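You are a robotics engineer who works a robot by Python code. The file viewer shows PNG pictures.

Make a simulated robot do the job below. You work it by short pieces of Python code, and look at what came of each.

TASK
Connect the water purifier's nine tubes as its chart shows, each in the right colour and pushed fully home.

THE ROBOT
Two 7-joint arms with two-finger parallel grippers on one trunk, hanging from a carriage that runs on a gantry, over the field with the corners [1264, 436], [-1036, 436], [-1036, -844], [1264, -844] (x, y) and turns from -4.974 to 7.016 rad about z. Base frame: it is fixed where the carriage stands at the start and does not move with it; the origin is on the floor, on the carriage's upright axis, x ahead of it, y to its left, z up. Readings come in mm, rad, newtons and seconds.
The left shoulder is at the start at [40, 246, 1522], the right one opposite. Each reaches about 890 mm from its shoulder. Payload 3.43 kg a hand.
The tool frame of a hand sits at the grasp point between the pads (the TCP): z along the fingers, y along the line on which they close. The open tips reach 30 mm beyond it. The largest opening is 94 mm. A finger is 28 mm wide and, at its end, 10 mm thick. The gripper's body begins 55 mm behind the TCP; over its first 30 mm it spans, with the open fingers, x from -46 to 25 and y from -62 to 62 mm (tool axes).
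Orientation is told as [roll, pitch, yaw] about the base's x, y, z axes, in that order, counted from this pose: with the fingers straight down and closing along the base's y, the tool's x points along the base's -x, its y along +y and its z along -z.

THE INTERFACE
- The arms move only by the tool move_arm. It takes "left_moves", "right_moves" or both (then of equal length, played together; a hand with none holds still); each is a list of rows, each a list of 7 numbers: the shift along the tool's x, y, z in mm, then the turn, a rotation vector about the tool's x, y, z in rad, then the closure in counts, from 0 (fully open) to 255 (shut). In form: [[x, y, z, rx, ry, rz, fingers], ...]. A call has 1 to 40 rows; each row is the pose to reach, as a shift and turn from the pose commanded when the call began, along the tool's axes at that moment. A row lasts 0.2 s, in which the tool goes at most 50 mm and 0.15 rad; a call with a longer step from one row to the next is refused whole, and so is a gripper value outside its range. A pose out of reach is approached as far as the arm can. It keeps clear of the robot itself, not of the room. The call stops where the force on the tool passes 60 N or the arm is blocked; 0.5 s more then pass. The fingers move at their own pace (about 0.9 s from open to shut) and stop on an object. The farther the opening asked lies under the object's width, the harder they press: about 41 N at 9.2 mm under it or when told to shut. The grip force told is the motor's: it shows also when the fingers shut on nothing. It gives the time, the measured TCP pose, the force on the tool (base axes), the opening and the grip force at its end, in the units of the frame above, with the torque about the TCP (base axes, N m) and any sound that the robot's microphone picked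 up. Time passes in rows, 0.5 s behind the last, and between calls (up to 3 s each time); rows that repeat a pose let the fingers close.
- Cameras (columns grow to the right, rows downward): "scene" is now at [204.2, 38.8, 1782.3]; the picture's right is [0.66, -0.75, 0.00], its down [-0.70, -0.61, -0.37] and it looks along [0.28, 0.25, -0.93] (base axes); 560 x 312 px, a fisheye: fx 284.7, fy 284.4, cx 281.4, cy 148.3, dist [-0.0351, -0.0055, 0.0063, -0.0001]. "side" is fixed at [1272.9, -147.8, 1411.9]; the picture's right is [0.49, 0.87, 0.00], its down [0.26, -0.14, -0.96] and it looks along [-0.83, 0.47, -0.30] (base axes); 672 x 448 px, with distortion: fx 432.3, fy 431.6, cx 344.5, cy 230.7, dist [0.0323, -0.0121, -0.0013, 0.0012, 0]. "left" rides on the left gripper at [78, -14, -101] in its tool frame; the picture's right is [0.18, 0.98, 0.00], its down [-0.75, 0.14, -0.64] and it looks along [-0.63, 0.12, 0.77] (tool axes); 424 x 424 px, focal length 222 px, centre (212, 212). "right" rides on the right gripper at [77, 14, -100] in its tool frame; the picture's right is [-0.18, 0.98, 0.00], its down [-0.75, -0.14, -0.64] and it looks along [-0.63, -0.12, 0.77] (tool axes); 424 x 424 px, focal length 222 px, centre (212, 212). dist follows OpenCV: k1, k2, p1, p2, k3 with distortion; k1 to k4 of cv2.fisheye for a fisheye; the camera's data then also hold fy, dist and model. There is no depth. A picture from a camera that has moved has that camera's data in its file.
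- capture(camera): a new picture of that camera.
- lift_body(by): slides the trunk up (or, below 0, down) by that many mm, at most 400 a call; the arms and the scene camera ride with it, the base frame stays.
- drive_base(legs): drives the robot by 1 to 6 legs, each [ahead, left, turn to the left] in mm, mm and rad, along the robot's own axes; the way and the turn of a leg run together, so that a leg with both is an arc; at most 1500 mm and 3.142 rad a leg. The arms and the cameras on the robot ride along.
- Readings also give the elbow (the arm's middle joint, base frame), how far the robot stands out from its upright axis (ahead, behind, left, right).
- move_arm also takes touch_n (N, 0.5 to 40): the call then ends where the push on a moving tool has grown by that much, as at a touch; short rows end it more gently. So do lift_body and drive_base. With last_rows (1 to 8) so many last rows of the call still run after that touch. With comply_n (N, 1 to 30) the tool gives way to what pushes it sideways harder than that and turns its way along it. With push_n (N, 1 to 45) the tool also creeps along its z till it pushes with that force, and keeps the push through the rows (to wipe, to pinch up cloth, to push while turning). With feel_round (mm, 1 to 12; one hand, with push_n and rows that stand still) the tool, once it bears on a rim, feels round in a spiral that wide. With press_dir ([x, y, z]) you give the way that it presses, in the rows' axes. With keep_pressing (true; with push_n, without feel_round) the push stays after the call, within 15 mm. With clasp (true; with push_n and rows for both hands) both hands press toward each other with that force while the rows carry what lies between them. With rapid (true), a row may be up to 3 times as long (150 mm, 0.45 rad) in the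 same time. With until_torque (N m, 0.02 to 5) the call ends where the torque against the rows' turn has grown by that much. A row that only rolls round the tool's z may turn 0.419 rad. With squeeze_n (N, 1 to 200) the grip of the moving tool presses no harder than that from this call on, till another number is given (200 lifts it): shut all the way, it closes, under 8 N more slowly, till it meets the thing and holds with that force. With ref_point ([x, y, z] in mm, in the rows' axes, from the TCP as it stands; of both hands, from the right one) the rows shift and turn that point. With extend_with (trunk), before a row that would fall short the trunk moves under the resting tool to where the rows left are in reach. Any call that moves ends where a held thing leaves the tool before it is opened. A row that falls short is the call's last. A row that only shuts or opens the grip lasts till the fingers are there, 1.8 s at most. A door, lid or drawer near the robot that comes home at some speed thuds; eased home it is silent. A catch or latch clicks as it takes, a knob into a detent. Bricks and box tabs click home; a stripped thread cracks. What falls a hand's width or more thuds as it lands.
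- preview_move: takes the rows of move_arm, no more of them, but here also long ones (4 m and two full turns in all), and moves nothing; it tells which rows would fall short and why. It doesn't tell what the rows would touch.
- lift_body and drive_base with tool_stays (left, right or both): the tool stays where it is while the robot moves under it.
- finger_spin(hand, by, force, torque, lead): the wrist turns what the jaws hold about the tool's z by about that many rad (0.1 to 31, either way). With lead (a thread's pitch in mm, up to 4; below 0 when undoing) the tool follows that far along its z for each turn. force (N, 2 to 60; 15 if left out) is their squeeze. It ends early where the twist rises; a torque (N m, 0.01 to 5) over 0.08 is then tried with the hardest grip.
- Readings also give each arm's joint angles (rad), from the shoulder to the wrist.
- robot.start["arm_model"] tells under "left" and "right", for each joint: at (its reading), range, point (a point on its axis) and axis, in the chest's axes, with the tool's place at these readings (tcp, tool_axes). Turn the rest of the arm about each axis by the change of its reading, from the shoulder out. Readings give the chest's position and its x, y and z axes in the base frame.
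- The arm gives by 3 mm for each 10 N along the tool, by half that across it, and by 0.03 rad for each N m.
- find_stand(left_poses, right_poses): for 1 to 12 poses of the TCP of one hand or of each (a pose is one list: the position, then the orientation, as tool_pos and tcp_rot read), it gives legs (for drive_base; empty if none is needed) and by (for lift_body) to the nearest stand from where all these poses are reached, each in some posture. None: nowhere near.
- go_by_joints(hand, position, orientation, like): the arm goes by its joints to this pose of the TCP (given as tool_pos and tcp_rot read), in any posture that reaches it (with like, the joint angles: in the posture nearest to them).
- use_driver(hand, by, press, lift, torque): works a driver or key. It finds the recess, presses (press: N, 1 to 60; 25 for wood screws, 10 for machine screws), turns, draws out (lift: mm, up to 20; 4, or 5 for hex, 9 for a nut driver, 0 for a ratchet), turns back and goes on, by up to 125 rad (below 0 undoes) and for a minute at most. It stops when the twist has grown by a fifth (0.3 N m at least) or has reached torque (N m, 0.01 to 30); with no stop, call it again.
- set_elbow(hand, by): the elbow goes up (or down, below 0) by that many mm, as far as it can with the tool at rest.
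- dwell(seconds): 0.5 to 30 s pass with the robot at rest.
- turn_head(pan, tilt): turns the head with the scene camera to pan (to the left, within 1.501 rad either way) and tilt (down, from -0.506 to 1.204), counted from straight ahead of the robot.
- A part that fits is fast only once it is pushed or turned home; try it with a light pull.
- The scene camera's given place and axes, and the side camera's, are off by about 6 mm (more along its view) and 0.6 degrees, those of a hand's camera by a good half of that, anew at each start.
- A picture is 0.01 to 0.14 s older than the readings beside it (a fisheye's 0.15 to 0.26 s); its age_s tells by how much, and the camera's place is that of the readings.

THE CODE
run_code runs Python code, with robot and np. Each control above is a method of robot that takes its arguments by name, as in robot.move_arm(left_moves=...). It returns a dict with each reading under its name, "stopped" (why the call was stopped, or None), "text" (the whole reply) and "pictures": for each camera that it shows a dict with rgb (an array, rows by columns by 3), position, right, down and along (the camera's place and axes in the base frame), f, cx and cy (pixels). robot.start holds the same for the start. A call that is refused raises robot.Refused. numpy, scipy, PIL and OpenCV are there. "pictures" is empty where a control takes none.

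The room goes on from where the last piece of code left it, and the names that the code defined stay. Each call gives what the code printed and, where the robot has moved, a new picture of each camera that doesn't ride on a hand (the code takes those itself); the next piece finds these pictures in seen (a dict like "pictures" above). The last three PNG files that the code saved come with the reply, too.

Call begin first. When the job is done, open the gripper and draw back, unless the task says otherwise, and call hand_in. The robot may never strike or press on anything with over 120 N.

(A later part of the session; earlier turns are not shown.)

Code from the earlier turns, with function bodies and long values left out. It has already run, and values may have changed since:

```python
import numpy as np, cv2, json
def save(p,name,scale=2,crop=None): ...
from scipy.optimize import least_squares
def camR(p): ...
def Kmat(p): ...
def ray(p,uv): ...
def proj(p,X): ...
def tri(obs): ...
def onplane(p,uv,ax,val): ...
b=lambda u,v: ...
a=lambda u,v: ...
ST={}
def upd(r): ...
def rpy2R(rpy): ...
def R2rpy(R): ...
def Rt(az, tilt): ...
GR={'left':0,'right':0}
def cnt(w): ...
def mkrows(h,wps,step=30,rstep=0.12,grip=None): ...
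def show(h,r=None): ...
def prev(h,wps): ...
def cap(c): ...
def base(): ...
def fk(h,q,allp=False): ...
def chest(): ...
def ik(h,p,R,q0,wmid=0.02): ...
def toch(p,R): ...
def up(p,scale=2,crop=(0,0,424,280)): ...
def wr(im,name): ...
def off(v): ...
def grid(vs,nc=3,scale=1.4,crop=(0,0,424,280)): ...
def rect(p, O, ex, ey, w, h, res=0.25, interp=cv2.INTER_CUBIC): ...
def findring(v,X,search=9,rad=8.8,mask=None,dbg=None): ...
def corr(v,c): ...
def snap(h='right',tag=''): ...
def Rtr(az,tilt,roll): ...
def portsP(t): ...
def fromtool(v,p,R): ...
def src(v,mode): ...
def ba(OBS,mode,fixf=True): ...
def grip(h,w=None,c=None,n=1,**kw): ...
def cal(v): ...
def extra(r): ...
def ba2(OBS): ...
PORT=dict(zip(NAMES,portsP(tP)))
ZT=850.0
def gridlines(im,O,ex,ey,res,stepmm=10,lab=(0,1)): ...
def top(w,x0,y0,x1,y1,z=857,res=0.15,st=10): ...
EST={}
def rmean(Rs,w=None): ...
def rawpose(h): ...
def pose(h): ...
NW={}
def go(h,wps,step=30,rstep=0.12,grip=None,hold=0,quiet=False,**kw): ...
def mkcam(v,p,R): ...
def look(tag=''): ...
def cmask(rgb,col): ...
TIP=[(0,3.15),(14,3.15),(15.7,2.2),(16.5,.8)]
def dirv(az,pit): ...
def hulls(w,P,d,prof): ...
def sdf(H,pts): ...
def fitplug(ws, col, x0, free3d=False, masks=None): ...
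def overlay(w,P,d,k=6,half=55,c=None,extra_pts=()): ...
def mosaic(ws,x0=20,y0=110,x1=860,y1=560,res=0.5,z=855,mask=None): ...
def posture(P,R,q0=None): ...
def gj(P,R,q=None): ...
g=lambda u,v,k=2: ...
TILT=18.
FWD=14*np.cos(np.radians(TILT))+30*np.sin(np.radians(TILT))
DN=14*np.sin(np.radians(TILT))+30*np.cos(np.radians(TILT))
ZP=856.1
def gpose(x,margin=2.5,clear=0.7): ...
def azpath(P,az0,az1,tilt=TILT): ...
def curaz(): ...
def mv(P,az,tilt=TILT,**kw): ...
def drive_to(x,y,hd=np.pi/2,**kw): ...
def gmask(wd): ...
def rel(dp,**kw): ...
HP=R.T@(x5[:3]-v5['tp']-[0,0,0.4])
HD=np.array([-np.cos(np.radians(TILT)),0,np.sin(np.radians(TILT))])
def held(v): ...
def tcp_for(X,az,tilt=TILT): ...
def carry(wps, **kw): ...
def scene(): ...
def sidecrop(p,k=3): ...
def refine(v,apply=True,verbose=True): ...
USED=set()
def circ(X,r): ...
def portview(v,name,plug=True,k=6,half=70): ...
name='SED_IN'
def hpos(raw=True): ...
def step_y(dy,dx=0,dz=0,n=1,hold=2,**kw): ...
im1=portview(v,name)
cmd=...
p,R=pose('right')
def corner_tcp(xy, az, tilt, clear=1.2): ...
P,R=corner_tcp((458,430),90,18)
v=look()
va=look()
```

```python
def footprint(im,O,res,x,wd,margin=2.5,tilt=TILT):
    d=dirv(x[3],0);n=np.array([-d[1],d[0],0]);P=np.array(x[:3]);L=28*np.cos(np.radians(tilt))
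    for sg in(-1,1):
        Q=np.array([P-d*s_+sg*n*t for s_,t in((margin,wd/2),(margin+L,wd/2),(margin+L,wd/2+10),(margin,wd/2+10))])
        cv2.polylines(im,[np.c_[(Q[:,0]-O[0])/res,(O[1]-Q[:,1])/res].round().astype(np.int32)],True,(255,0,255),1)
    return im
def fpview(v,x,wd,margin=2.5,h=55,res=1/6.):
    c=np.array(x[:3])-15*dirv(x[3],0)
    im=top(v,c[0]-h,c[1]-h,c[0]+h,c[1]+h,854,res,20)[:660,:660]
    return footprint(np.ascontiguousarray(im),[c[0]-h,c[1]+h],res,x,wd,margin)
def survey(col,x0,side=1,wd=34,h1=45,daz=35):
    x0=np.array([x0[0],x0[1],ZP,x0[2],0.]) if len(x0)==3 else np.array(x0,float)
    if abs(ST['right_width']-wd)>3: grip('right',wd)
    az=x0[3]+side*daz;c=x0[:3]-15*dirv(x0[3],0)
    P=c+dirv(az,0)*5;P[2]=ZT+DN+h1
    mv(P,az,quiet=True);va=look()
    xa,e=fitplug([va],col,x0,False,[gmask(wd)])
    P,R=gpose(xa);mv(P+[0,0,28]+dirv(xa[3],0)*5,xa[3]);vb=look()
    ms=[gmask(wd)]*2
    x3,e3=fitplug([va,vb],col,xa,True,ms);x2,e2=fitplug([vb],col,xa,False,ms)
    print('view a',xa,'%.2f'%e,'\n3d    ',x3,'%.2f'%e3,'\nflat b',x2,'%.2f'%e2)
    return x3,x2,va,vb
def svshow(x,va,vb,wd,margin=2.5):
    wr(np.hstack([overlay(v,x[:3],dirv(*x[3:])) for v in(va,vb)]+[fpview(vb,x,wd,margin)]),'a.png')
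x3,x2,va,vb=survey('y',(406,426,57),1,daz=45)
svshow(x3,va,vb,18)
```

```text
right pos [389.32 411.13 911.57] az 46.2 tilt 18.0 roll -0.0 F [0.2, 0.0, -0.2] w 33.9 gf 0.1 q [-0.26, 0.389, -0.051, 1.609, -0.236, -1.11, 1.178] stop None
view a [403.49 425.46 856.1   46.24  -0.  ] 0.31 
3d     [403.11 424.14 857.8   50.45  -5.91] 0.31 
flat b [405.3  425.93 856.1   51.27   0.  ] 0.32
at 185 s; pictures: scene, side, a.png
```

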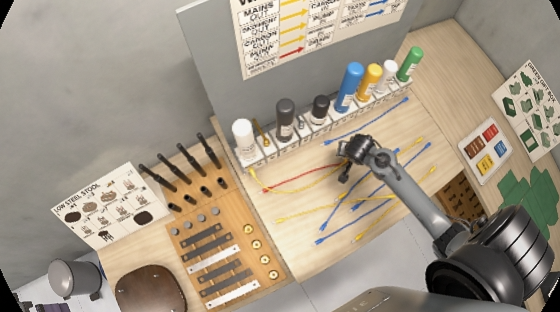

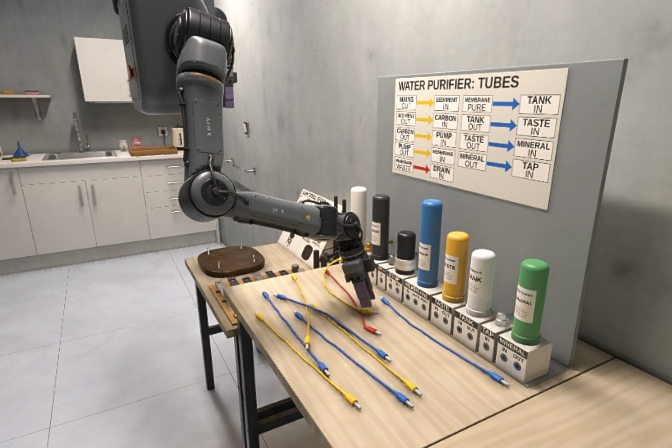

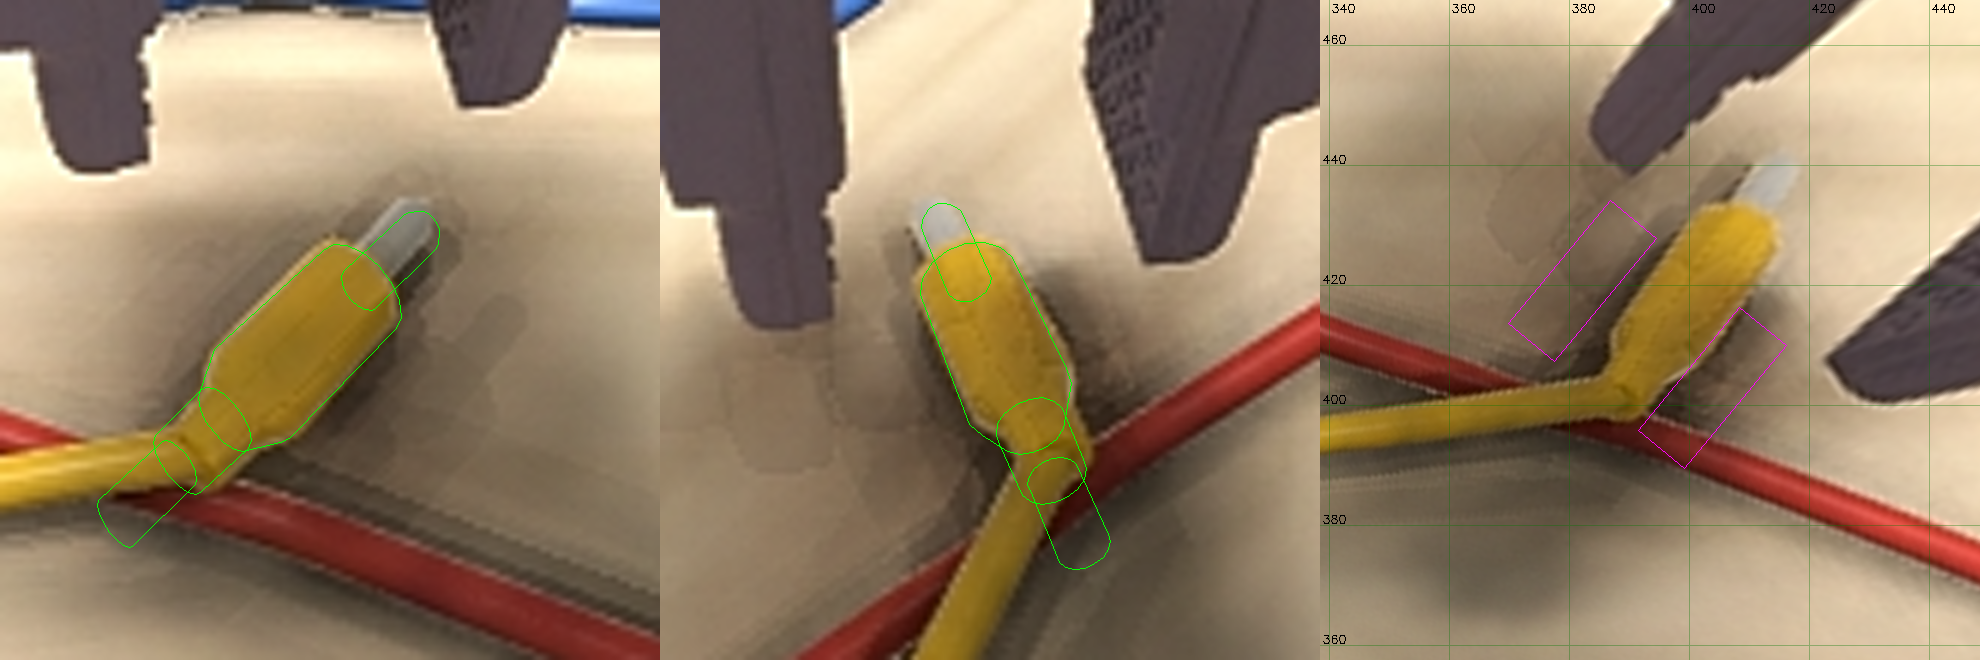

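```python
PROF=[[(0,6.8),(-22,6.8),(-27,4.3)],[(-27,4.3),(-34,4.0)]]
def fitplug(ws,col,x0,free3d=False,masks=None,bands=((9,4.),(5,2.),(3,1.2))):
    x=np.array(x0,float);Ms=[cmask(w['rgb'],col) for w in ws]
    for band,soft in bands:
        data=[]
        for k,(w,M) in enumerate(zip(ws,Ms)):
            d=dirv(x[3],x[4]);H=hulls(w,x[:3],d,PROF);al=np.concatenate(H)
            lo=np.clip(al.min(0)-band-1,0,423).astype(int);hi=np.clip(al.max(0)+band+2,0,424).astype(int)
            yy,xx=np.mgrid[lo[1]:hi[1],lo[0]:hi[0]];pts=np.c_[xx.ravel(),yy.ravel()].astype(float)
            ok=np.abs(sdf(H,pts))<band
            a_,b_=proj(w,np.array([x[:3],x[:3]-32*d]));u=(b_-a_)/np.linalg.norm(b_-a_)
            ok&=(pts-b_)@u<0
            if (w['position']-x[:3])@d>0: ok&=sdf(hulls(w,x[:3],d,[TIP]),pts)>1.5
            if masks is not None and masks[k] is not None: ok&=masks[k][yy.ravel(),xx.ravel()]==0
            Mb=cv2.GaussianBlur(M,(0,0),soft/2.5) if soft>1.5 else M
            data.append((w,pts[ok],Mb[yy.ravel()[ok],xx.ravel()[ok]]))
        def f(z):
            d=dirv(z[3],z[4]);o=[]
            for w,pts,m in data: o.append(1/(1+np.exp(np.clip(sdf(hulls(w,z[:3],d,PROF),pts)*2.4/soft,-30,30)))-m)
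            k=0.1 if free3d else 30
            return np.r_[np.concatenate(o),(z[2]-x0[2])*k,(z[4]-x0[4])*k*.5]
        def J(z):
            f0=f(z);return np.stack([(f(z+np.eye(5)[i]*.05)-f0)/.05 for i in range(5)],1)
        r=least_squares(f,x,jac=J,loss='soft_l1',f_scale=.3,max_nfev=25);x=r.x
    return x,float(np.sqrt(np.mean(r.fun**2)))
x3,e=fitplug([va,vb],'y',x3,True,[gmask(34)]*2);print(x3,e)
def pick(col,x,wd=26,margin=2.5,lift=25,refit=True):
    global HP,HD
    x=np.array(x,float)
    if abs(ST['right_width']-wd)>1.5: grip('right',wd)
    P,R=gpose(x,margin);go('right',[(P+[0,0,22],R),(P+[0,0,10],R)],step=12,quiet=True)
    v=look()
    if refit:
        xx,e=fitplug([v],col,x,False,[gmask(wd)],((4,2.),(3,1.2)));print('low fit',xx,'%.2f'%e)
        if np.linalg.norm(xx[:2]-x[:2])<3 and abs(xx[3]-x[3])<5: x=xx
    P,R=gpose(x,margin)
    go('right',[(P+[0,0,8],R),(P+[0,0,-3],R)],step=1.5,touch_n=2.5,quiet=True)
    v5=look();print('touch z %.1f (table at %.1f)'%(v5['tp'][2],ZT+DN))
    if ST['stopped'] is None or abs(v5['tp'][2]-(ZT+DN))>1.8:
        print('!! not at table');wr(overlay(v5,x[:3],dirv(*x[3:])),'a.png');return False
    v5=mkcam(v5,np.r_[v5['tp'][:2],ZT+DN],v5['tR'])
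    xx,e=fitplug([v5],col,x,False,[gmask(wd)],((4,2.),(3,1.2)));print('last fit',xx,'%.2f'%e)
    if np.linalg.norm(xx[:2]-x[:2])<3: x=xx
    im0=overlay(v5,x[:3],dirv(*x[3:]))
    rel([0,0,0.4],quiet=True)
    HP=v5['tR'].T@(x[:3]-v5['tp']-[0,0,0.4]);print('HP',HP);HP[1]=0
    t=np.radians(TILT-x[4]);HD=np.array([-np.cos(t),0,np.sin(t)])
    grip('right',c=255)
    rel([0,0,lift],step=10)
    v=look();wr(np.hstack([im0,overlay(v,*held(v))]),'a.png')
    return 10<ST['right_width']<14.5
def place(X,az,wd=26):
    X=np.array([X[0],X[1],ZP]);P,R=tcp_for(X,az)
    go('right',[(P+[0,0,8],R)],step=10,quiet=True)
    go('right',[(P+[0,0,-3],R)],step=1.5,touch_n=2.5)
    rel([0,0,0.4],quiet=True);grip('right',wd);rel([0,0,28],step=10,quiet=True)
if pick('y',x3,22,-5):
    carry([([310,470,885],50)],step=15)
    place([310,470],50,30)
    x3,x2,va,vb=survey('y',(310,470,50),1,wd=30,daz=45)
    svshow(x3,va,vb,24)
```

```text
[402.78 424.5  857.75  53.24  -6.29] 0.17777522860917902
width 22.1 gf 0.1
low fit [402.43 424.9  857.75  53.    -6.29] 0.24
  >> stopped in row 10 (right hand): the force on the tool changed by as much as was asked; the commanded pose now lies on the row's line, as far along as the tool got
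touch z 882.9 (table at 882.9)
last fit [402.48 424.35 857.75  52.47  -6.29] 0.26
HP [-7.86 -0.51 29.43]
width 11.8 gf 40.8
right pos [391.43 411.4  908.33] az 52.9 tilt 18.2 roll -0.1 F [0.5, -0.6, -0.3] w 11.8 gf 41.0 q [-0.265, 0.421, -0.047, 1.6, -0.314, -1.054, 1.143] stop None
right pos [300.09 456.55 910.21] az 50.0 tilt 17.9 roll 0.0 F [-0.4, 0.3, -1.3] w 11.8 gf 40.9 q [-0.094, 0.354, -0.307, 1.541, -0.096, -1.182, 1.168] stop None
right pos [299.3 457.1 882.8] az 50.1 tilt 17.6 roll 0.1 F [0.4, 0.3, 0.1] w 11.8 gf 40.9 q [-0.061, 0.346, -0.347, 1.436, -0.061, -1.108, 1.161] stop stopped in row 7 (right hand): the force on the tool changed by as much as was asked; the commanded pose now lies on the row's line, as far along as the tool got
  >> stopped in row 7 (right hand): the force on the tool changed by as much as was asked; the commanded pose now lies on the row's line, as far along as the tool got
width 29.8 gf 0.0
right pos [272.88 409.51 911.33] az 81.7 tilt 18.1 roll 0.1 F [0.9, -0.1, 0.8] w 29.8 gf 0.1 q [-0.234, 0.459, -0.314, 1.688, -0.316, -1.011, 0.923] stop None
view a [275.7  429.06 856.1   81.72   0.  ] 0.63 
3d     [255.03 419.21 849.25 167.35   2.83] 0.58 
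flat b [310.26 416.92 856.1   42.01   0.  ] 0.38
at 202 s; pictures: scene, side, a.png
```

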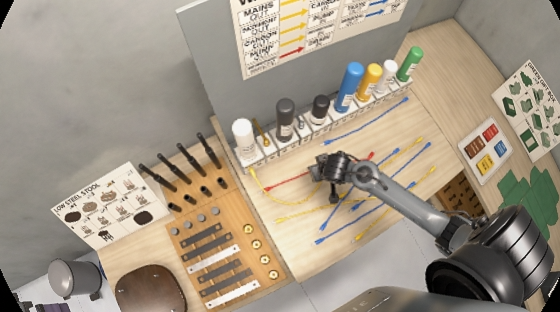

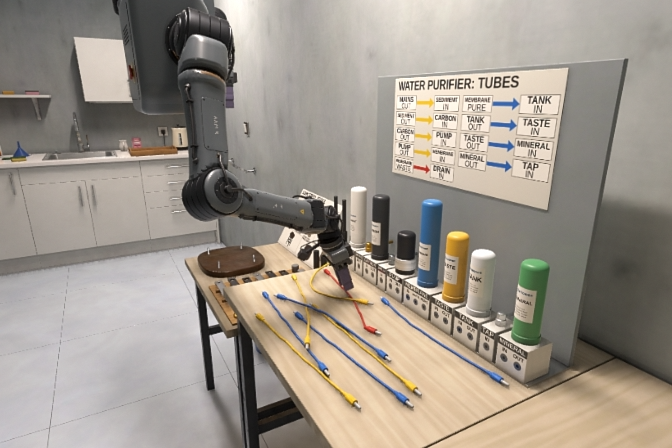

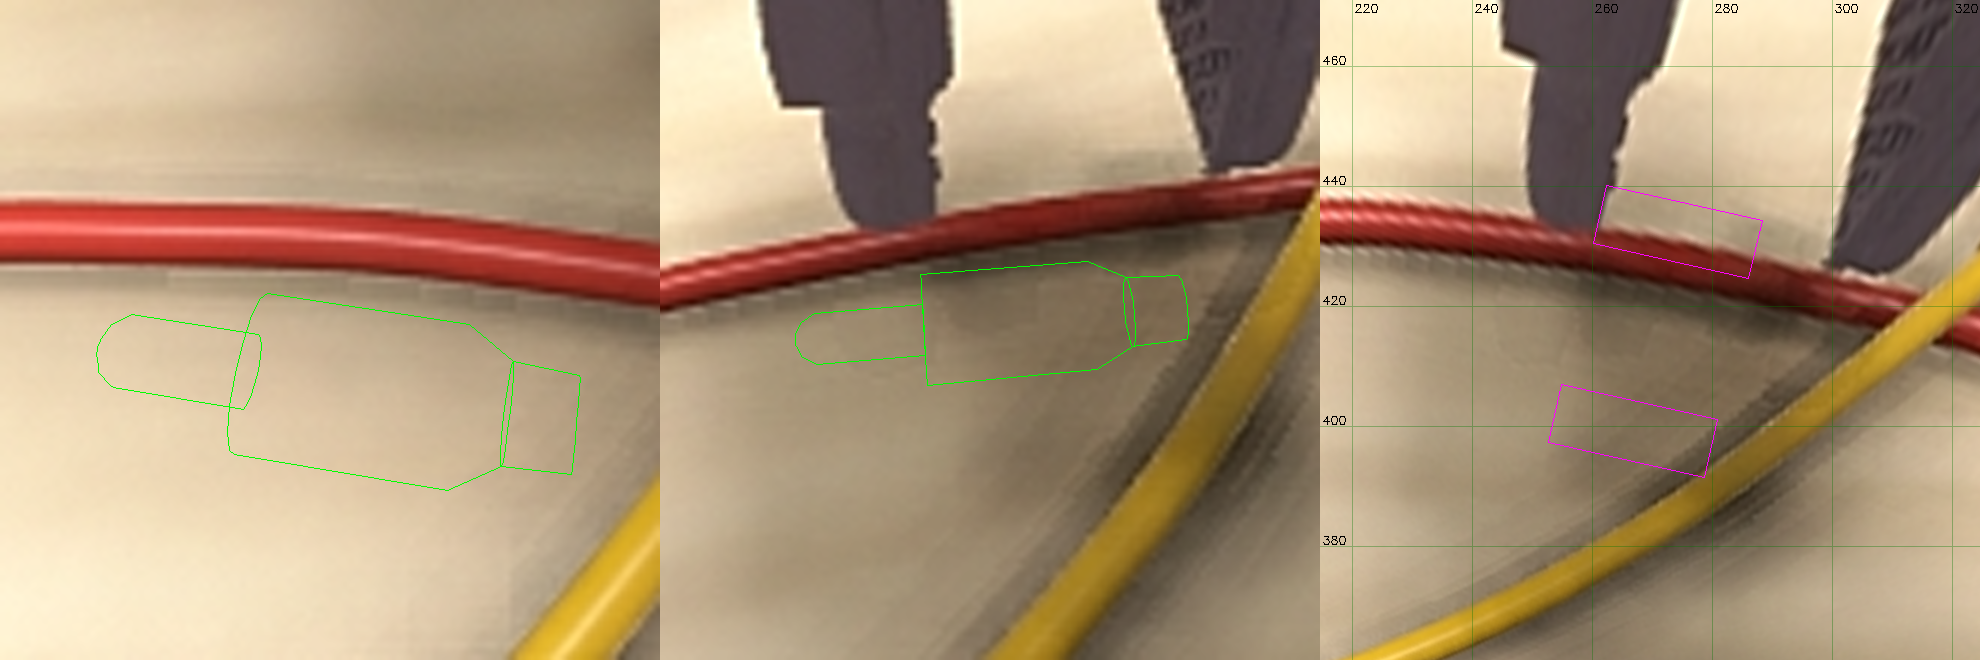

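```python
def peek(x,y,az=90,h=990,half=110,name='b.png',wd=60):
    if abs(ST['right_width']-wd)>3: 
        if pose('right')[0][2]<925: rel([0,0,25],quiet=True)
        grip('right',wd)
    P=np.array([x,y,h])+dirv(az,0)*15;P[1]=min(P[1],455)
    mv(P,az,quiet=True);v=look();wr(top(v,x-half*1.4,y-half,x+half*1.4,y+half,855,0.25,20),name);return v
v=peek(340,440,60)
```

```text
width 59.9 gf 0.0
at 205 s; pictures: scene, side, b.png
```

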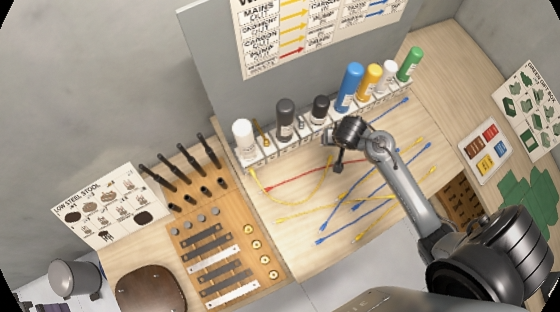

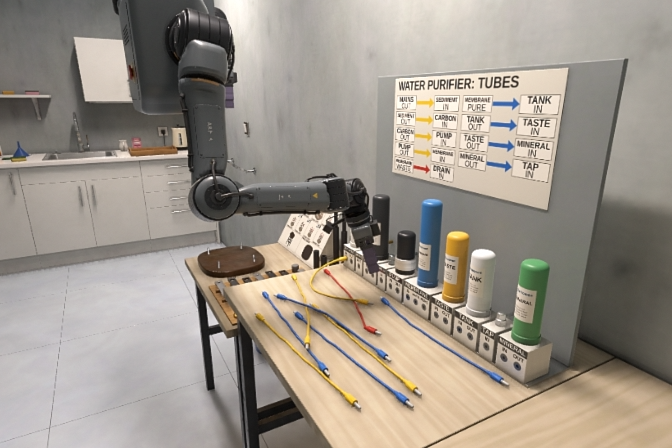

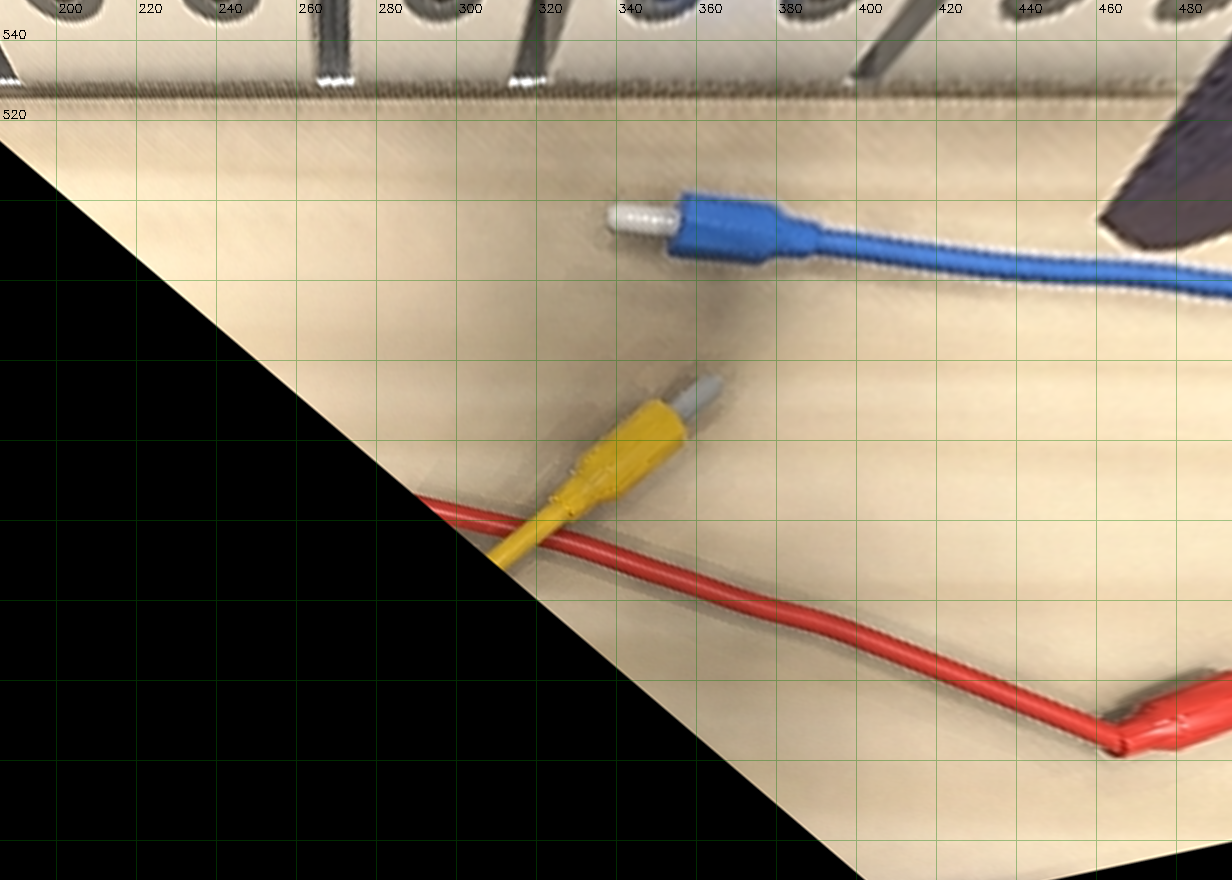

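```python
def survey(col,x0,side=1,wd=34,h1=45,daz=35):
    x0=np.array([x0[0],x0[1],ZP,x0[2],0.]) if len(x0)==3 else np.array(x0,float)
    if abs(ST['right_width']-wd)>3: grip('right',wd)
    az=x0[3]+side*daz;c=x0[:3]-15*dirv(x0[3],0)
    P=c+dirv(az,0)*5;P[2]=ZT+DN+h1
    p=pose('right')[0]
    if np.linalg.norm(p[:2]-P[:2])>60: mv([P[0],P[1],max(P[2],min(p[2],960))],az,quiet=True)
    mv(P,az,quiet=True);va=look()
    xa,e=fitplug([va],col,x0,False,[gmask(wd)])
    if e>0.3 or np.linalg.norm(xa[:2]-x0[:2])>14:
        wr(top(va,x0[0]-120,x0[1]-90,x0[0]+120,x0[1]+90,855,0.25,20),'a.png');raise RuntimeError('plug not found %s %.2f'%(xa,e))
    P,R=gpose(xa);mv(P+[0,0,28]+dirv(xa[3],0)*5,xa[3]);vb=look()
    ms=[gmask(wd)]*2
    x3,e3=fitplug([va,vb],col,xa,True,ms);x2,e2=fitplug([vb],col,xa,False,ms)
    print('view a',xa,'%.2f'%e,'\n3d    ',x3,'%.2f'%e3,'\nflat b',x2,'%.2f'%e2)
    return x3,x2,va,vb
x3,x2,va,vb=survey('y',(353,445,40),1,daz=60)
svshow(x3,va,vb,18)
```

```text
width 33.7 gf 0.0
right pos [333.89 431.43 911.89] az 37.9 tilt 17.9 roll -0.0 F [0.5, 0.4, 0.1] w 33.7 gf 0.1 q [-0.171, 0.314, -0.216, 1.583, 0.082, -1.225, 1.121] stop None
view a [350.02 444.15 856.1   37.78  -0.  ] 0.15 
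3d     [350.03 442.96 857.67  39.35  -3.33] 0.16 
flat b [352.21 444.27 856.1   39.76  -0.  ] 0.13
at 210 s; pictures: scene, side, a.png
```

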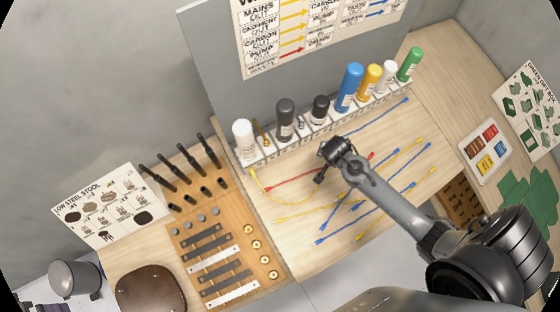

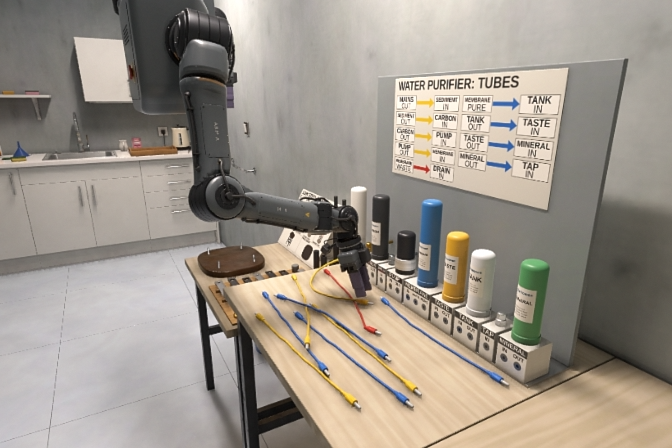

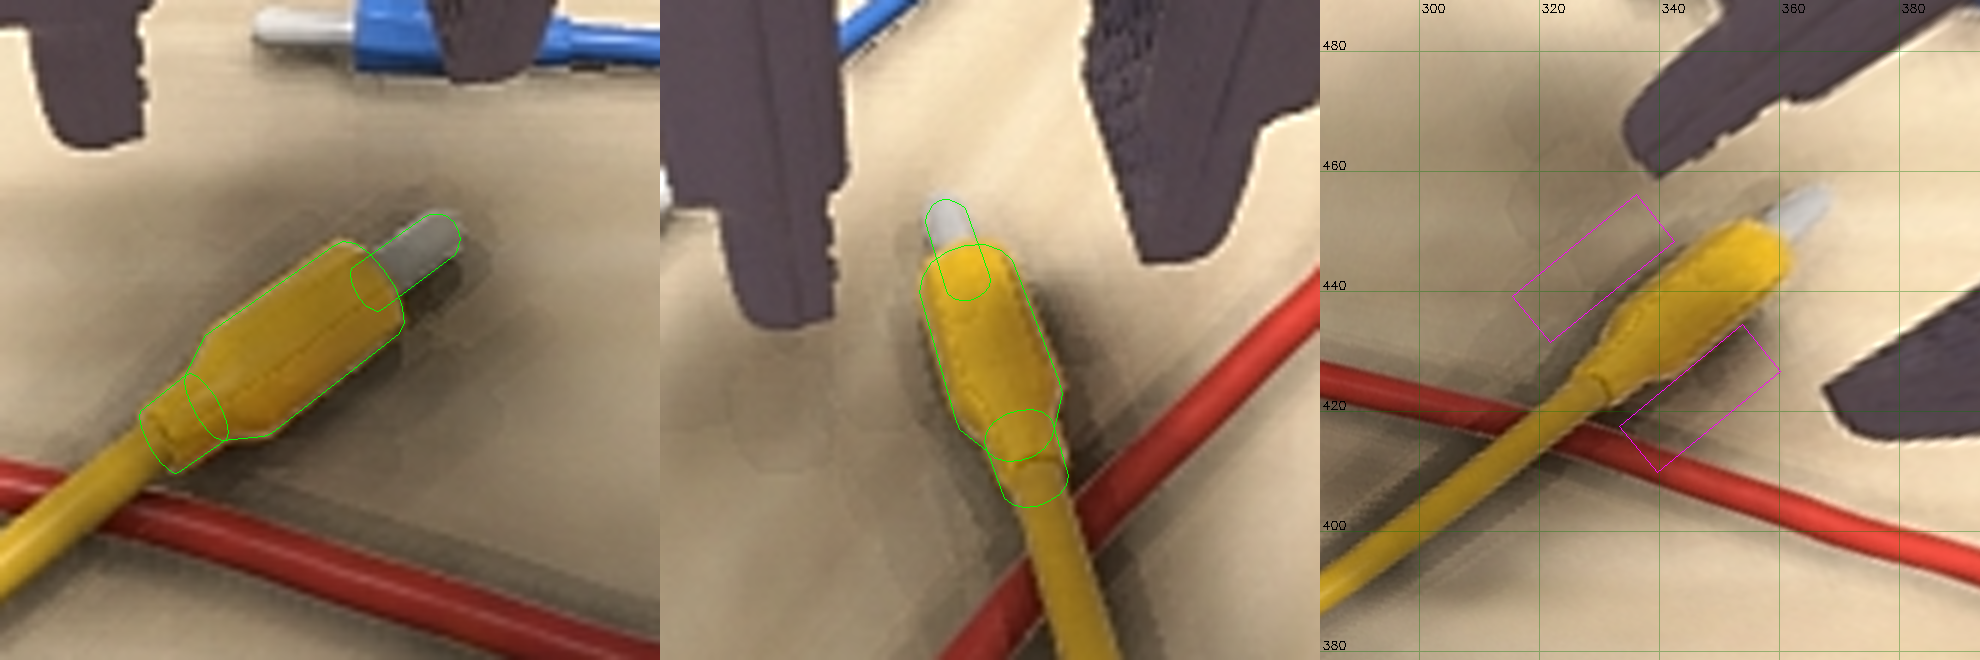

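```python
def pick(col,x,wd=26,margin=2.5,lift=25,slide=0):
    global HP,HD,HT
    x=np.array(x,float)
    if abs(ST['right_width']-wd)>1.5: grip('right',wd)
    P,R=gpose(x,margin-slide);go('right',[(P+[0,0,22],R),(P+[0,0,10],R)],step=12,quiet=True)
    v=look()
    xx,e=fitplug([v],col,x,False,[gmask(wd)],((4,2.),(3,1.2)));print('low fit',xx,'%.2f'%e)
    if np.linalg.norm(xx[:2]-x[:2])<3 and abs(xx[3]-x[3])<5: x=xx
    P,R=gpose(x,margin-slide)
    go('right',[(P+[0,0,8],R),(P+[0,0,-3],R)],step=1.5,touch_n=2.5,quiet=True)
    v5=look();print('touch z %.1f (table at %.1f)'%(v5['tp'][2],ZT+DN))
    if ST['stopped'] is None or abs(v5['tp'][2]-(ZT+DN))>1.8:
        print('!! not at table');wr(overlay(v5,x[:3],dirv(*x[3:])),'a.png');return False
    EST['right']=(np.r_[v5['tp'][:2],ZT+DN],v5['tR']);zz=ZT+DN
    if slide:
        rel([0,0,0.6],quiet=True);rel(-dirv(x[3],0)*slide,step=2,quiet=True);v5=look();zz+=0.6
    v5=mkcam(v5,np.r_[v5['tp'][:2],zz],v5['tR'])
    xx,e=fitplug([v5],col,x,False,[gmask(wd)],((6,3.),(4,2.),(3,1.2)));print('last fit',xx,'%.2f'%e)
    if np.linalg.norm(xx[:2]-x[:2])<5: x=xx
    im0=overlay(v5,x[:3],dirv(*x[3:]))
    d=dirv(x[3],0);m=(x[:3]-v5['tp'])@d-FWD;sh=np.array([0,0,0. if slide else .4])
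    if abs(m-margin)>0.8: sh+=d*(m-margin)
    if np.abs(sh).sum()>0: rel(sh,quiet=True,step=2)
    HP=v5['tR'].T@(x[:3]-v5['tp']-sh);print('HP',HP,'margin %.1f'%m);HP[1]=0
    HT=TILT-x[4];t=np.radians(HT);HD=np.array([-np.cos(t),0,np.sin(t)])
    grip('right',c=255)
    rel([0,0,lift],step=10)
    v=look();wr(np.hstack([im0,overlay(v,*held(v))]),'a.png')
    return 10<ST['right_width']<14.5
def tcp_for(X,az,tilt=None): R=Rt(az,HT if tilt is None else tilt);return np.array(X,float)-R@HP,R
x=x3.copy();x[:3]=(x3[:3]*.6+x2[:3]*.4);x[4]=-3.5
ok=pick('y',x,20,2.5,slide=6);print(ok)
def approach(nm,via=()):
    global name;name=nm
    carry(list(via)+[(PORT[name]+[0,-38,12],90),(PORT[name]+[0,-23,0],90)],step=18,hold=1)
    v,n=refine(look());print('plug-port',held(v)[0]-PORT[name],held(v)[1])
    wr(np.hstack([portview(v,name,k=5),up(v,2.5)]),'b.png');return v
if ok: v=approach('MAINS',[([260,465,905],65)])
```

```text
width 19.5 gf 0.1
low fit [349.62 443.34 857.04  40.1   -3.5 ] 0.18
  >> stopped in row 10 (right hand): the force on the tool changed by as much as was asked; the commanded pose now lies on the row's line, as far along as the tool got
touch z 883.6 (table at 882.9)
last fit [349.03 439.95 857.04  40.5   -3.5 ] 0.24
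HP [-15.59  -2.42  32.94] margin 0.0
width 12.1 gf 41.2
right pos [328.88 425.7  908.39] az 40.1 tilt 18.2 roll 0.0 F [-0.2, 0.0, 0.0] w 12.1 gf 41.2 q [-0.188, 0.321, -0.234, 1.593, 0.093, -1.203, 1.098] stop None
True
right pos [162.67 477.57 911.2 ] az 90.0 tilt 21.5 roll 0.0 F [0.5, -0.1, 0.0] w 12.1 gf 41.0 q [0.031, 0.34, -0.602, 1.51, -0.133, -1.028, 0.789] stop None
rings [('SED_OUT', [-0.6, -0.6]), ('CAR_OUT', [0.1, -0.8]), ('DRAIN', [0.4, -0.9])] shift [0.4  0.74 0.27]
plug-port [  0.61 -21.69   0.38] [-0.  1.  0.]
at 221 s; pictures: scene, side, a.png, b.png
```

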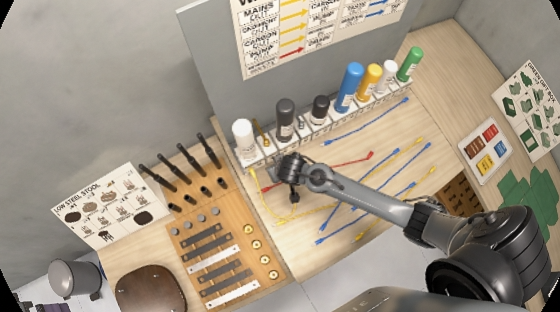

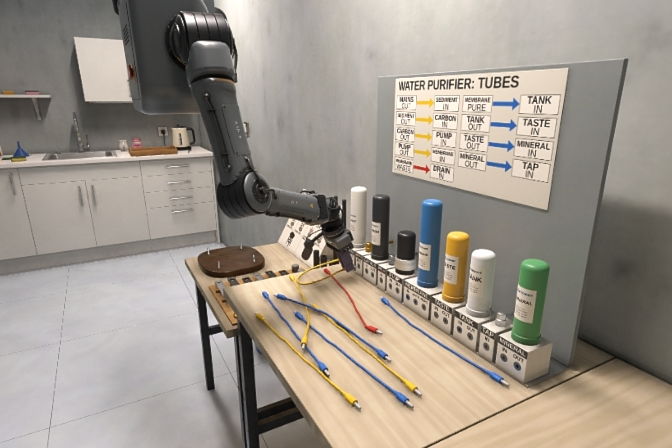

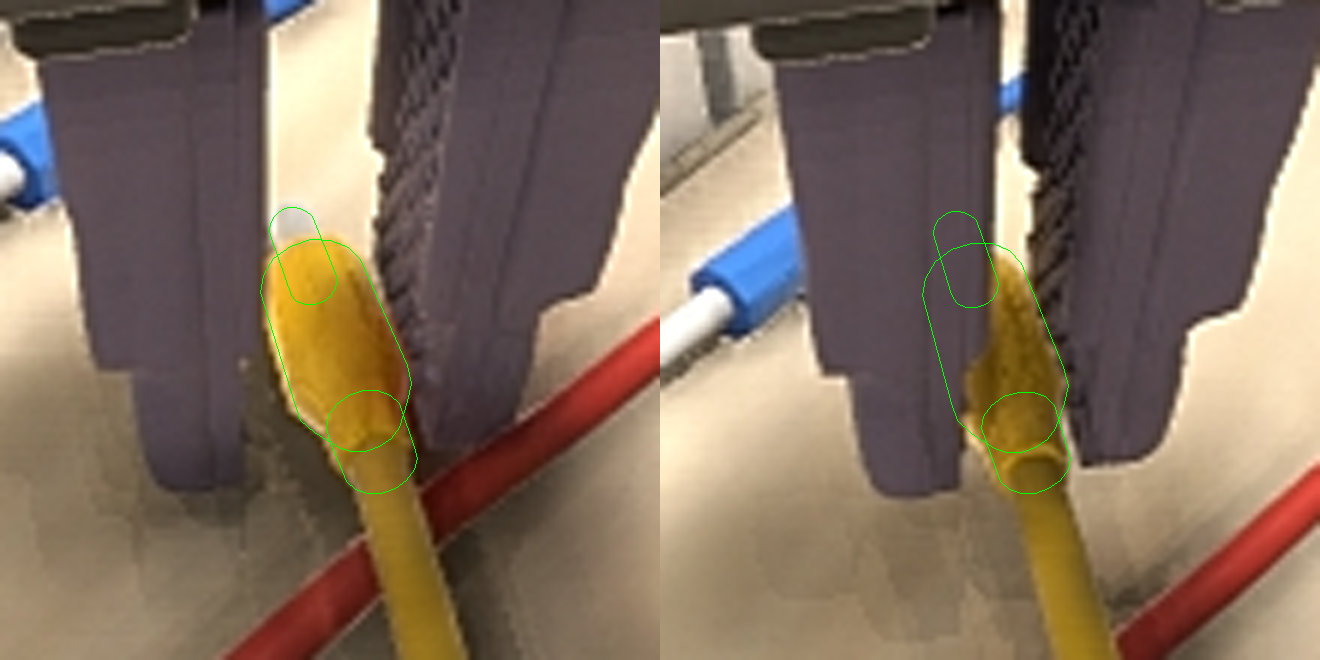

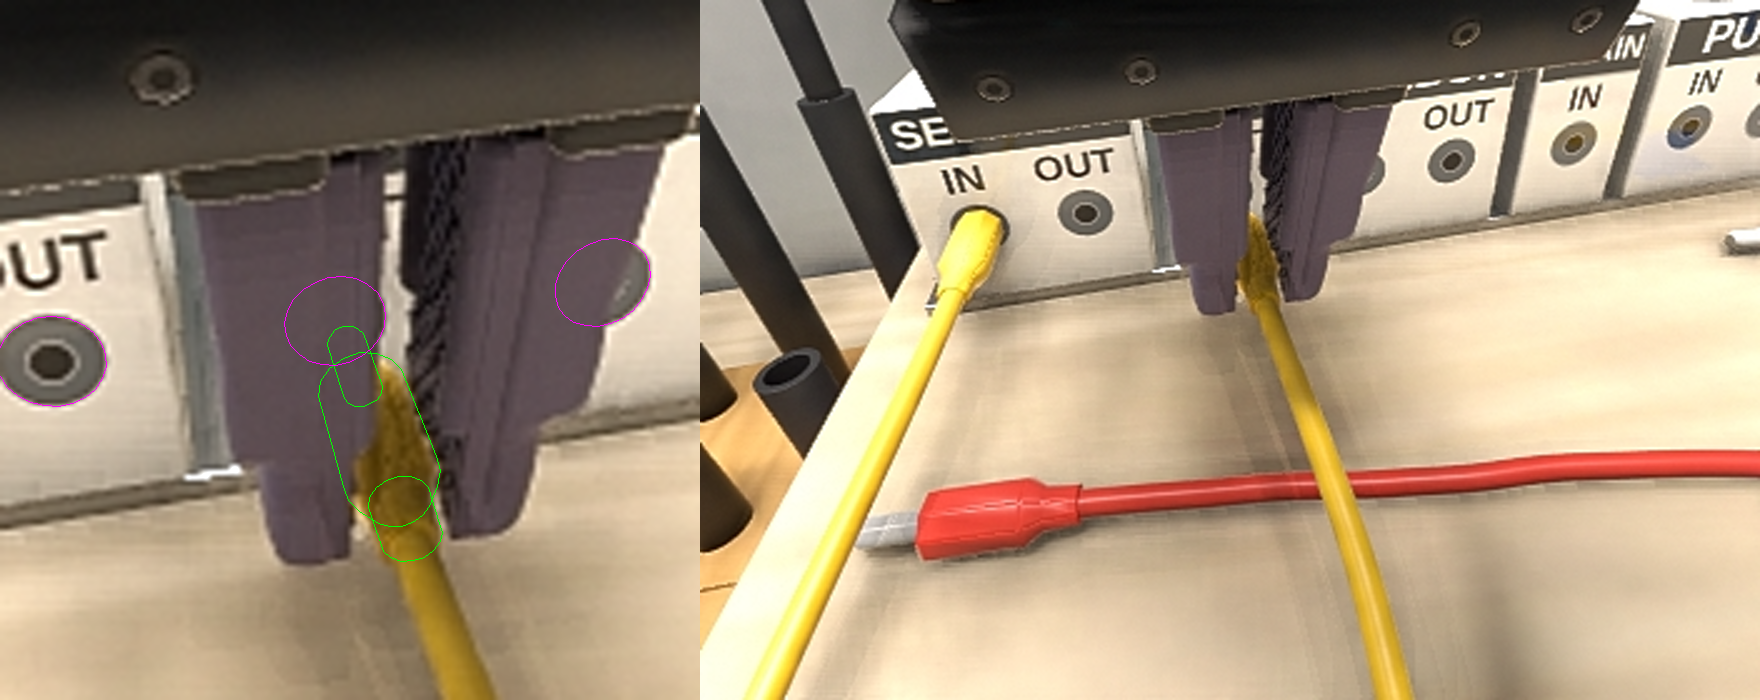

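```python
def step_y(dy,dx=0,dz=0,n=1,hold=2,**kw):
    R=pose('right')[1];d=R.T@np.array([dx,dy,dz],float)
    rows=[[*map(float,d*(i+1)/n),0,0,0,GR['right']] for i in range(n)];rows+=[rows[-1]]*hold
    r=upd(robot.move_arm(right_moves=rows,**kw));EST['right']=rawpose('right');NW['right']=1
    heard=[l for l in r['text'].split('\n') if 'heard' in l or 'stop' in l]
    print('  rel',(hpos()-PORT[name]).round(1),'F',ST['right_ft_force'],'Tx',ST['right_wrist_torque'][0],'w',ST['right_width'],*heard)
    return 'snap' in r['text']
LOG={}
def insert(dz0=-0.4,dx0=0,fmax=22):
    go('right',tcp_for(PORT[name]+[dx0,-19.5,dz0],90),quiet=True)
    snap_=False;Fp=np.zeros(3)
    for i in range(20):
        F=np.array(ST['right_ft_force']);dep=(hpos()-PORT[name])[1]
        cx=cz=0
        if i>2 and dep>-14:
            cx=np.clip(F[0]*.2,-.5,.5) if abs(F[0])>2 else 0
            fz=F[2]+0.45*min(F[1]+3,0)
            cz=np.clip(fz*.15,-.5,.5) if abs(fz)>2 else 0
        sn=step_y(2.5 if dep<-4 else 2,cx,cz);snap_|=sn
        F=np.array(ST['right_ft_force']);dep=(hpos()-PORT[name])[1]
        if dep<-11 and F[1]<-9: print('!! blocked at the mouth');step_y(-8,n=2);return False
        if snap_ and F[1]<-14: break
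        if F[1]<-fmax: break
    home=(hpos()-PORT[name])[1]
    # ease off to zero force
    for i in range(4):
        F=np.array(ST['right_ft_force'])
        if abs(F[1])<1.5 and abs(F[2])<2: break
        step_y(F[1]*.5+F[2]*.1,F[0]*.25,F[2]*.2+F[1]*.1,n=2)
    if not snap_: print('!! no snap');return False
    y0=(hpos()-PORT[name])[1];step_y(-3);F=np.array(ST['right_ft_force']);y1=(hpos()-PORT[name])[1];step_y(3)
    print('SNAP; depth %.1f; pull %.1f N moved %.1f'%(home,F[1],y1-y0));LOG[name]=dict(depth=home,pull=F[1],moved=y1-y0)
    return F[1]>2
def release(wd=20):
    grip('right',wd);USED.add(name)
    p,R=pose('right')
    go('right',[(p+[0,-3,12],R),(p+[0,-22,55],R)],step=10,quiet=True)
ok=insert(0)
v=look();wr(portview(v,name),'a.png')
```

```text
rel [  0.8 -18.9   0.7] F [0.3, -0.3, 0.1] Tx 0.0 w 12.1
  rel [  0.2 -16.   -0.6] F [0.0, 0.4, -0.3] Tx 0.03 w 12.1
  rel [ -1.5 -15.1   0. ] F [1.7, -0.5, 1.0] Tx -0.01 w 12.1
  rel [ -0.6 -12.1  -0.9] F [1.9, -1.8, -0.6] Tx 0.04 w 12.1
  rel [  0.2 -10.3   1.1] F [1.6, -4.4, 1.2] Tx -0.07 w 12.1
  rel [-0.2 -7.  -0.4] F [0.1, -3.1, -0.1] Tx -0.03 w 12.1
  rel [-0.7 -5.2 -0.3] F [1.5, -5.0, 2.0] Tx -0.07 w 12.1
  rel [ 0.8 -4.5  0.2] F [1.0, -7.8, 3.0] Tx -0.07 w 12.1
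  rel [-0.1 -3.4  0.1] F [0.6, -8.9, 3.4] Tx -0.07 w 12.1
  rel [ 0.2 -3.4  0.1] F [1.8, -13.1, 6.5] Tx -0.09 w 12.1
  rel [0.1 0.4 0.6] F [2.1, -8.6, 3.6] Tx -0.12 w 12.1 heard: snap
  rel [0.  0.3 0.5] F [0.6, -13.1, 4.4] Tx -0.1 w 12.1
  rel [0.1 0.3 0.6] F [0.8, -16.6, 6.7] Tx -0.13 w 12.1
  rel [-0.   0.3  0.5] F [1.6, -2.5, -0.2] Tx -0.07 w 12.1
  rel [0.1 0.3 0.5] F [0.2, -3.5, 1.8] Tx -0.01 w 12.1
  rel [0.  0.3 0.4] F [-1.6, 2.3, 1.6] Tx 0.06 w 12.1
  rel [0.1 0.3 0.5] F [-0.7, 1.1, 0.3] Tx 0.04 w 12.1
  rel [0.1 0.2 0.4] F [-1.3, 6.3, -2.1] Tx 0.05 w 12.1
  rel [0.1 0.2 0.4] F [-0.1, 0.7, 0.1] Tx 0.09 w 12.1
SNAP; depth 0.3; pull 6.3 N moved -0.1
at 236 s; pictures: scene, side, a.png
```

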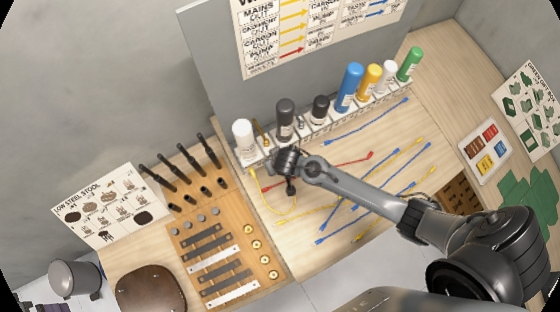

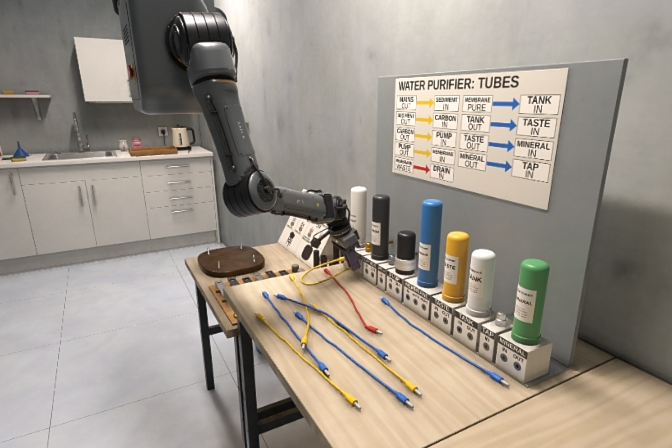

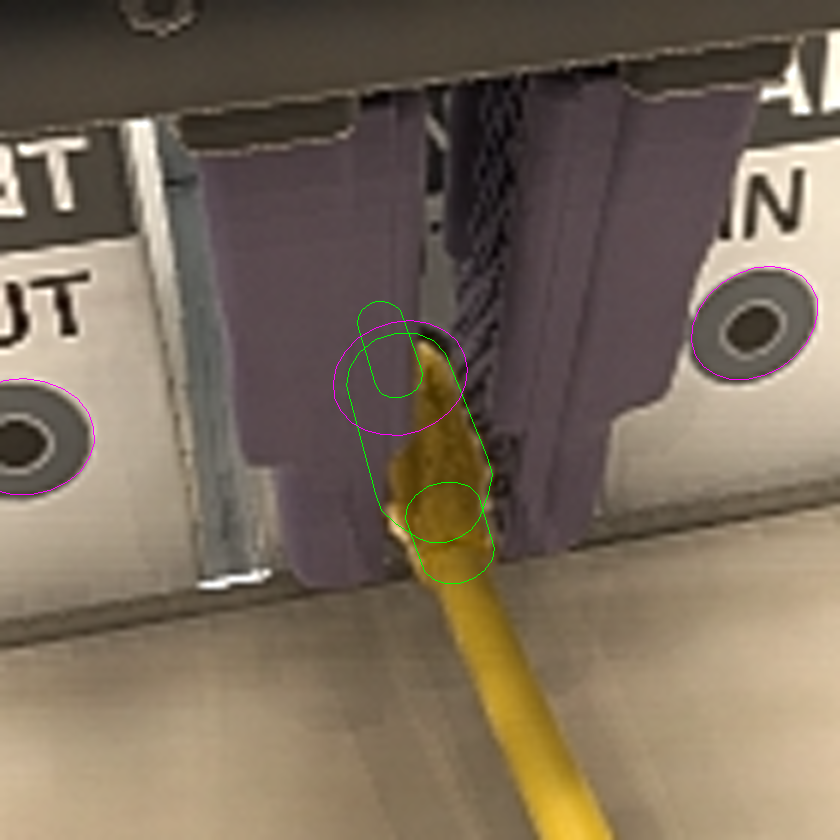

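```python
release()
mv([230,400,990],90)
v=look();wr(up(v,2),'a.png')
drive_to(400,40)
grip('right',2)
P,R=corner_tcp((670,499.5),90,30)
mv([P[0],P[1]-30,P[2]+60],90,30)
go('right',(P+[0,0,45],R),step=10)
v,n=refine(look());wr(top(v,560,420,820,540,853,0.25,20),'b.png')
```

```text
width 20.4 gf 0.1
right pos [230.24 399.8  989.76] az 90.2 tilt 17.9 roll -0.1 F [0.1, 0.0, 0.2] w 20.4 gf 0.0 q [-0.311, 0.328, -0.169, 1.951, -0.504, -1.236, 0.806] stop None
base [400.6   38.7    1.57] None
width 2.1 gf 0.0
right pos [670.24 467.21 943.79] az 90.0 tilt 29.9 roll -0.1 F [0.0, 1.1, 0.3] w 2.1 gf 0.1 q [-0.18, 0.473, -0.342, 1.691, -0.175, -0.867, 0.696] stop None
right pos [669.16 496.85 929.83] az 90.0 tilt 29.9 roll -0.1 F [0.3, 0.4, -0.1] w 2.1 gf 0.1 q [-0.089, 0.433, -0.358, 1.569, -0.185, -0.838, 0.675] stop None
rings [('TASTE_IN', [-0.3, -0.1]), ('TASTE_OUT', [-0.1, -0.1]), ('TANK_IN', [-0.0, -0.0]), ('MIN_IN', [0.1, -0.2]), ('MIN_OUT', [0.2, -0.1])] shift [ 0.04  0.26 -0.1 ]
at 247 s; pictures: scene, side, a.png, b.png
```

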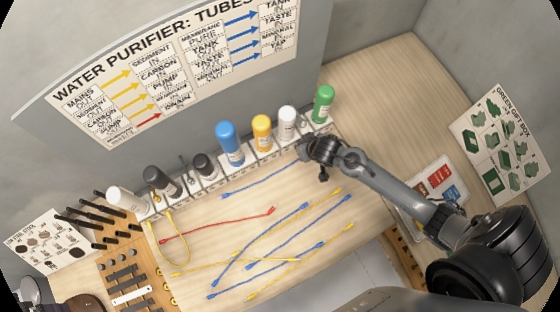

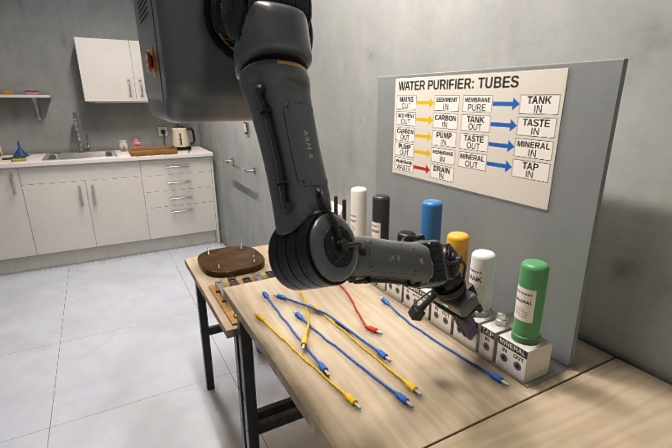

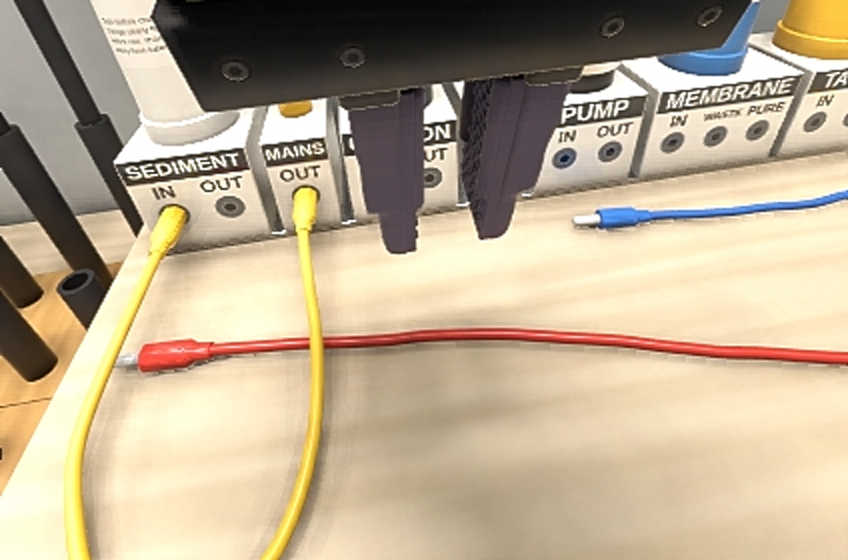

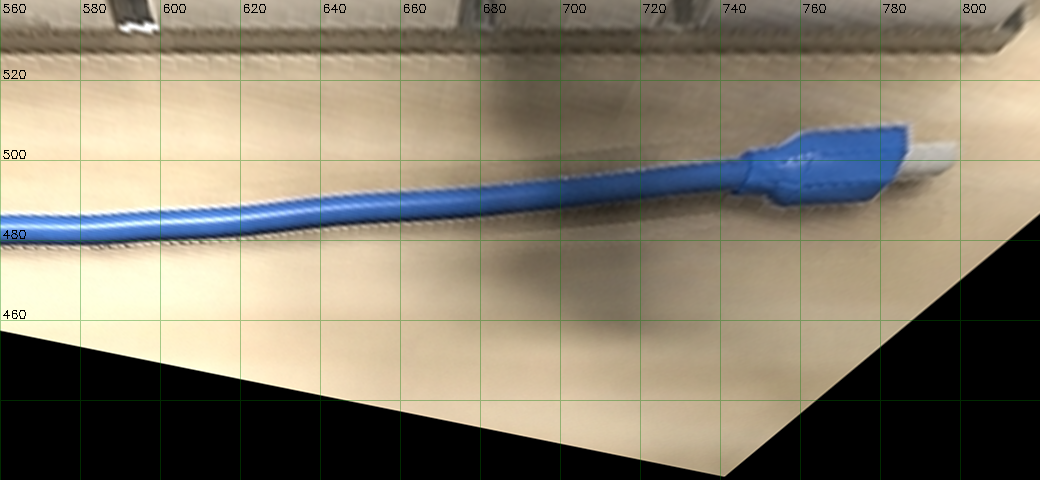

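```python
P,R=corner_tcp((672,498.5),90,30,1.0)
go('right',(P,R),step=5,touch_n=3)
if ST['stopped'] is None:
    p,R=pose('right')
    go('right',[(p+[0,-15,0],R),(p+[30,-80,0],R)],step=5,touch_n=5)
rel([0,8,50],step=15)
v=peek(730,440,80)
```

```text
right pos [671.76 495.81 884.43] az 90.0 tilt 29.9 roll -0.0 F [-0.9, 0.4, -0.5] w 2.1 gf 0.0 q [-0.051, 0.401, -0.407, 1.398, -0.119, -0.714, 0.63] stop None
right pos [701.94 415.61 884.46] az 89.9 tilt 29.9 roll -0.1 F [0.6, 1.0, 0.6] w 2.1 gf 0.0 q [-0.276, 0.522, -0.374, 1.583, -0.082, -0.661, 0.675] stop None
right pos [702.08 423.69 934.47] az 90.0 tilt 29.8 roll -0.1 F [-0.4, 0.3, -0.2] w 2.1 gf 0.0 q [-0.312, 0.56, -0.302, 1.747, -0.173, -0.78, 0.735] stop None
width 59.9 gf 0.1
at 257 s; pictures: scene, side, b.png
```

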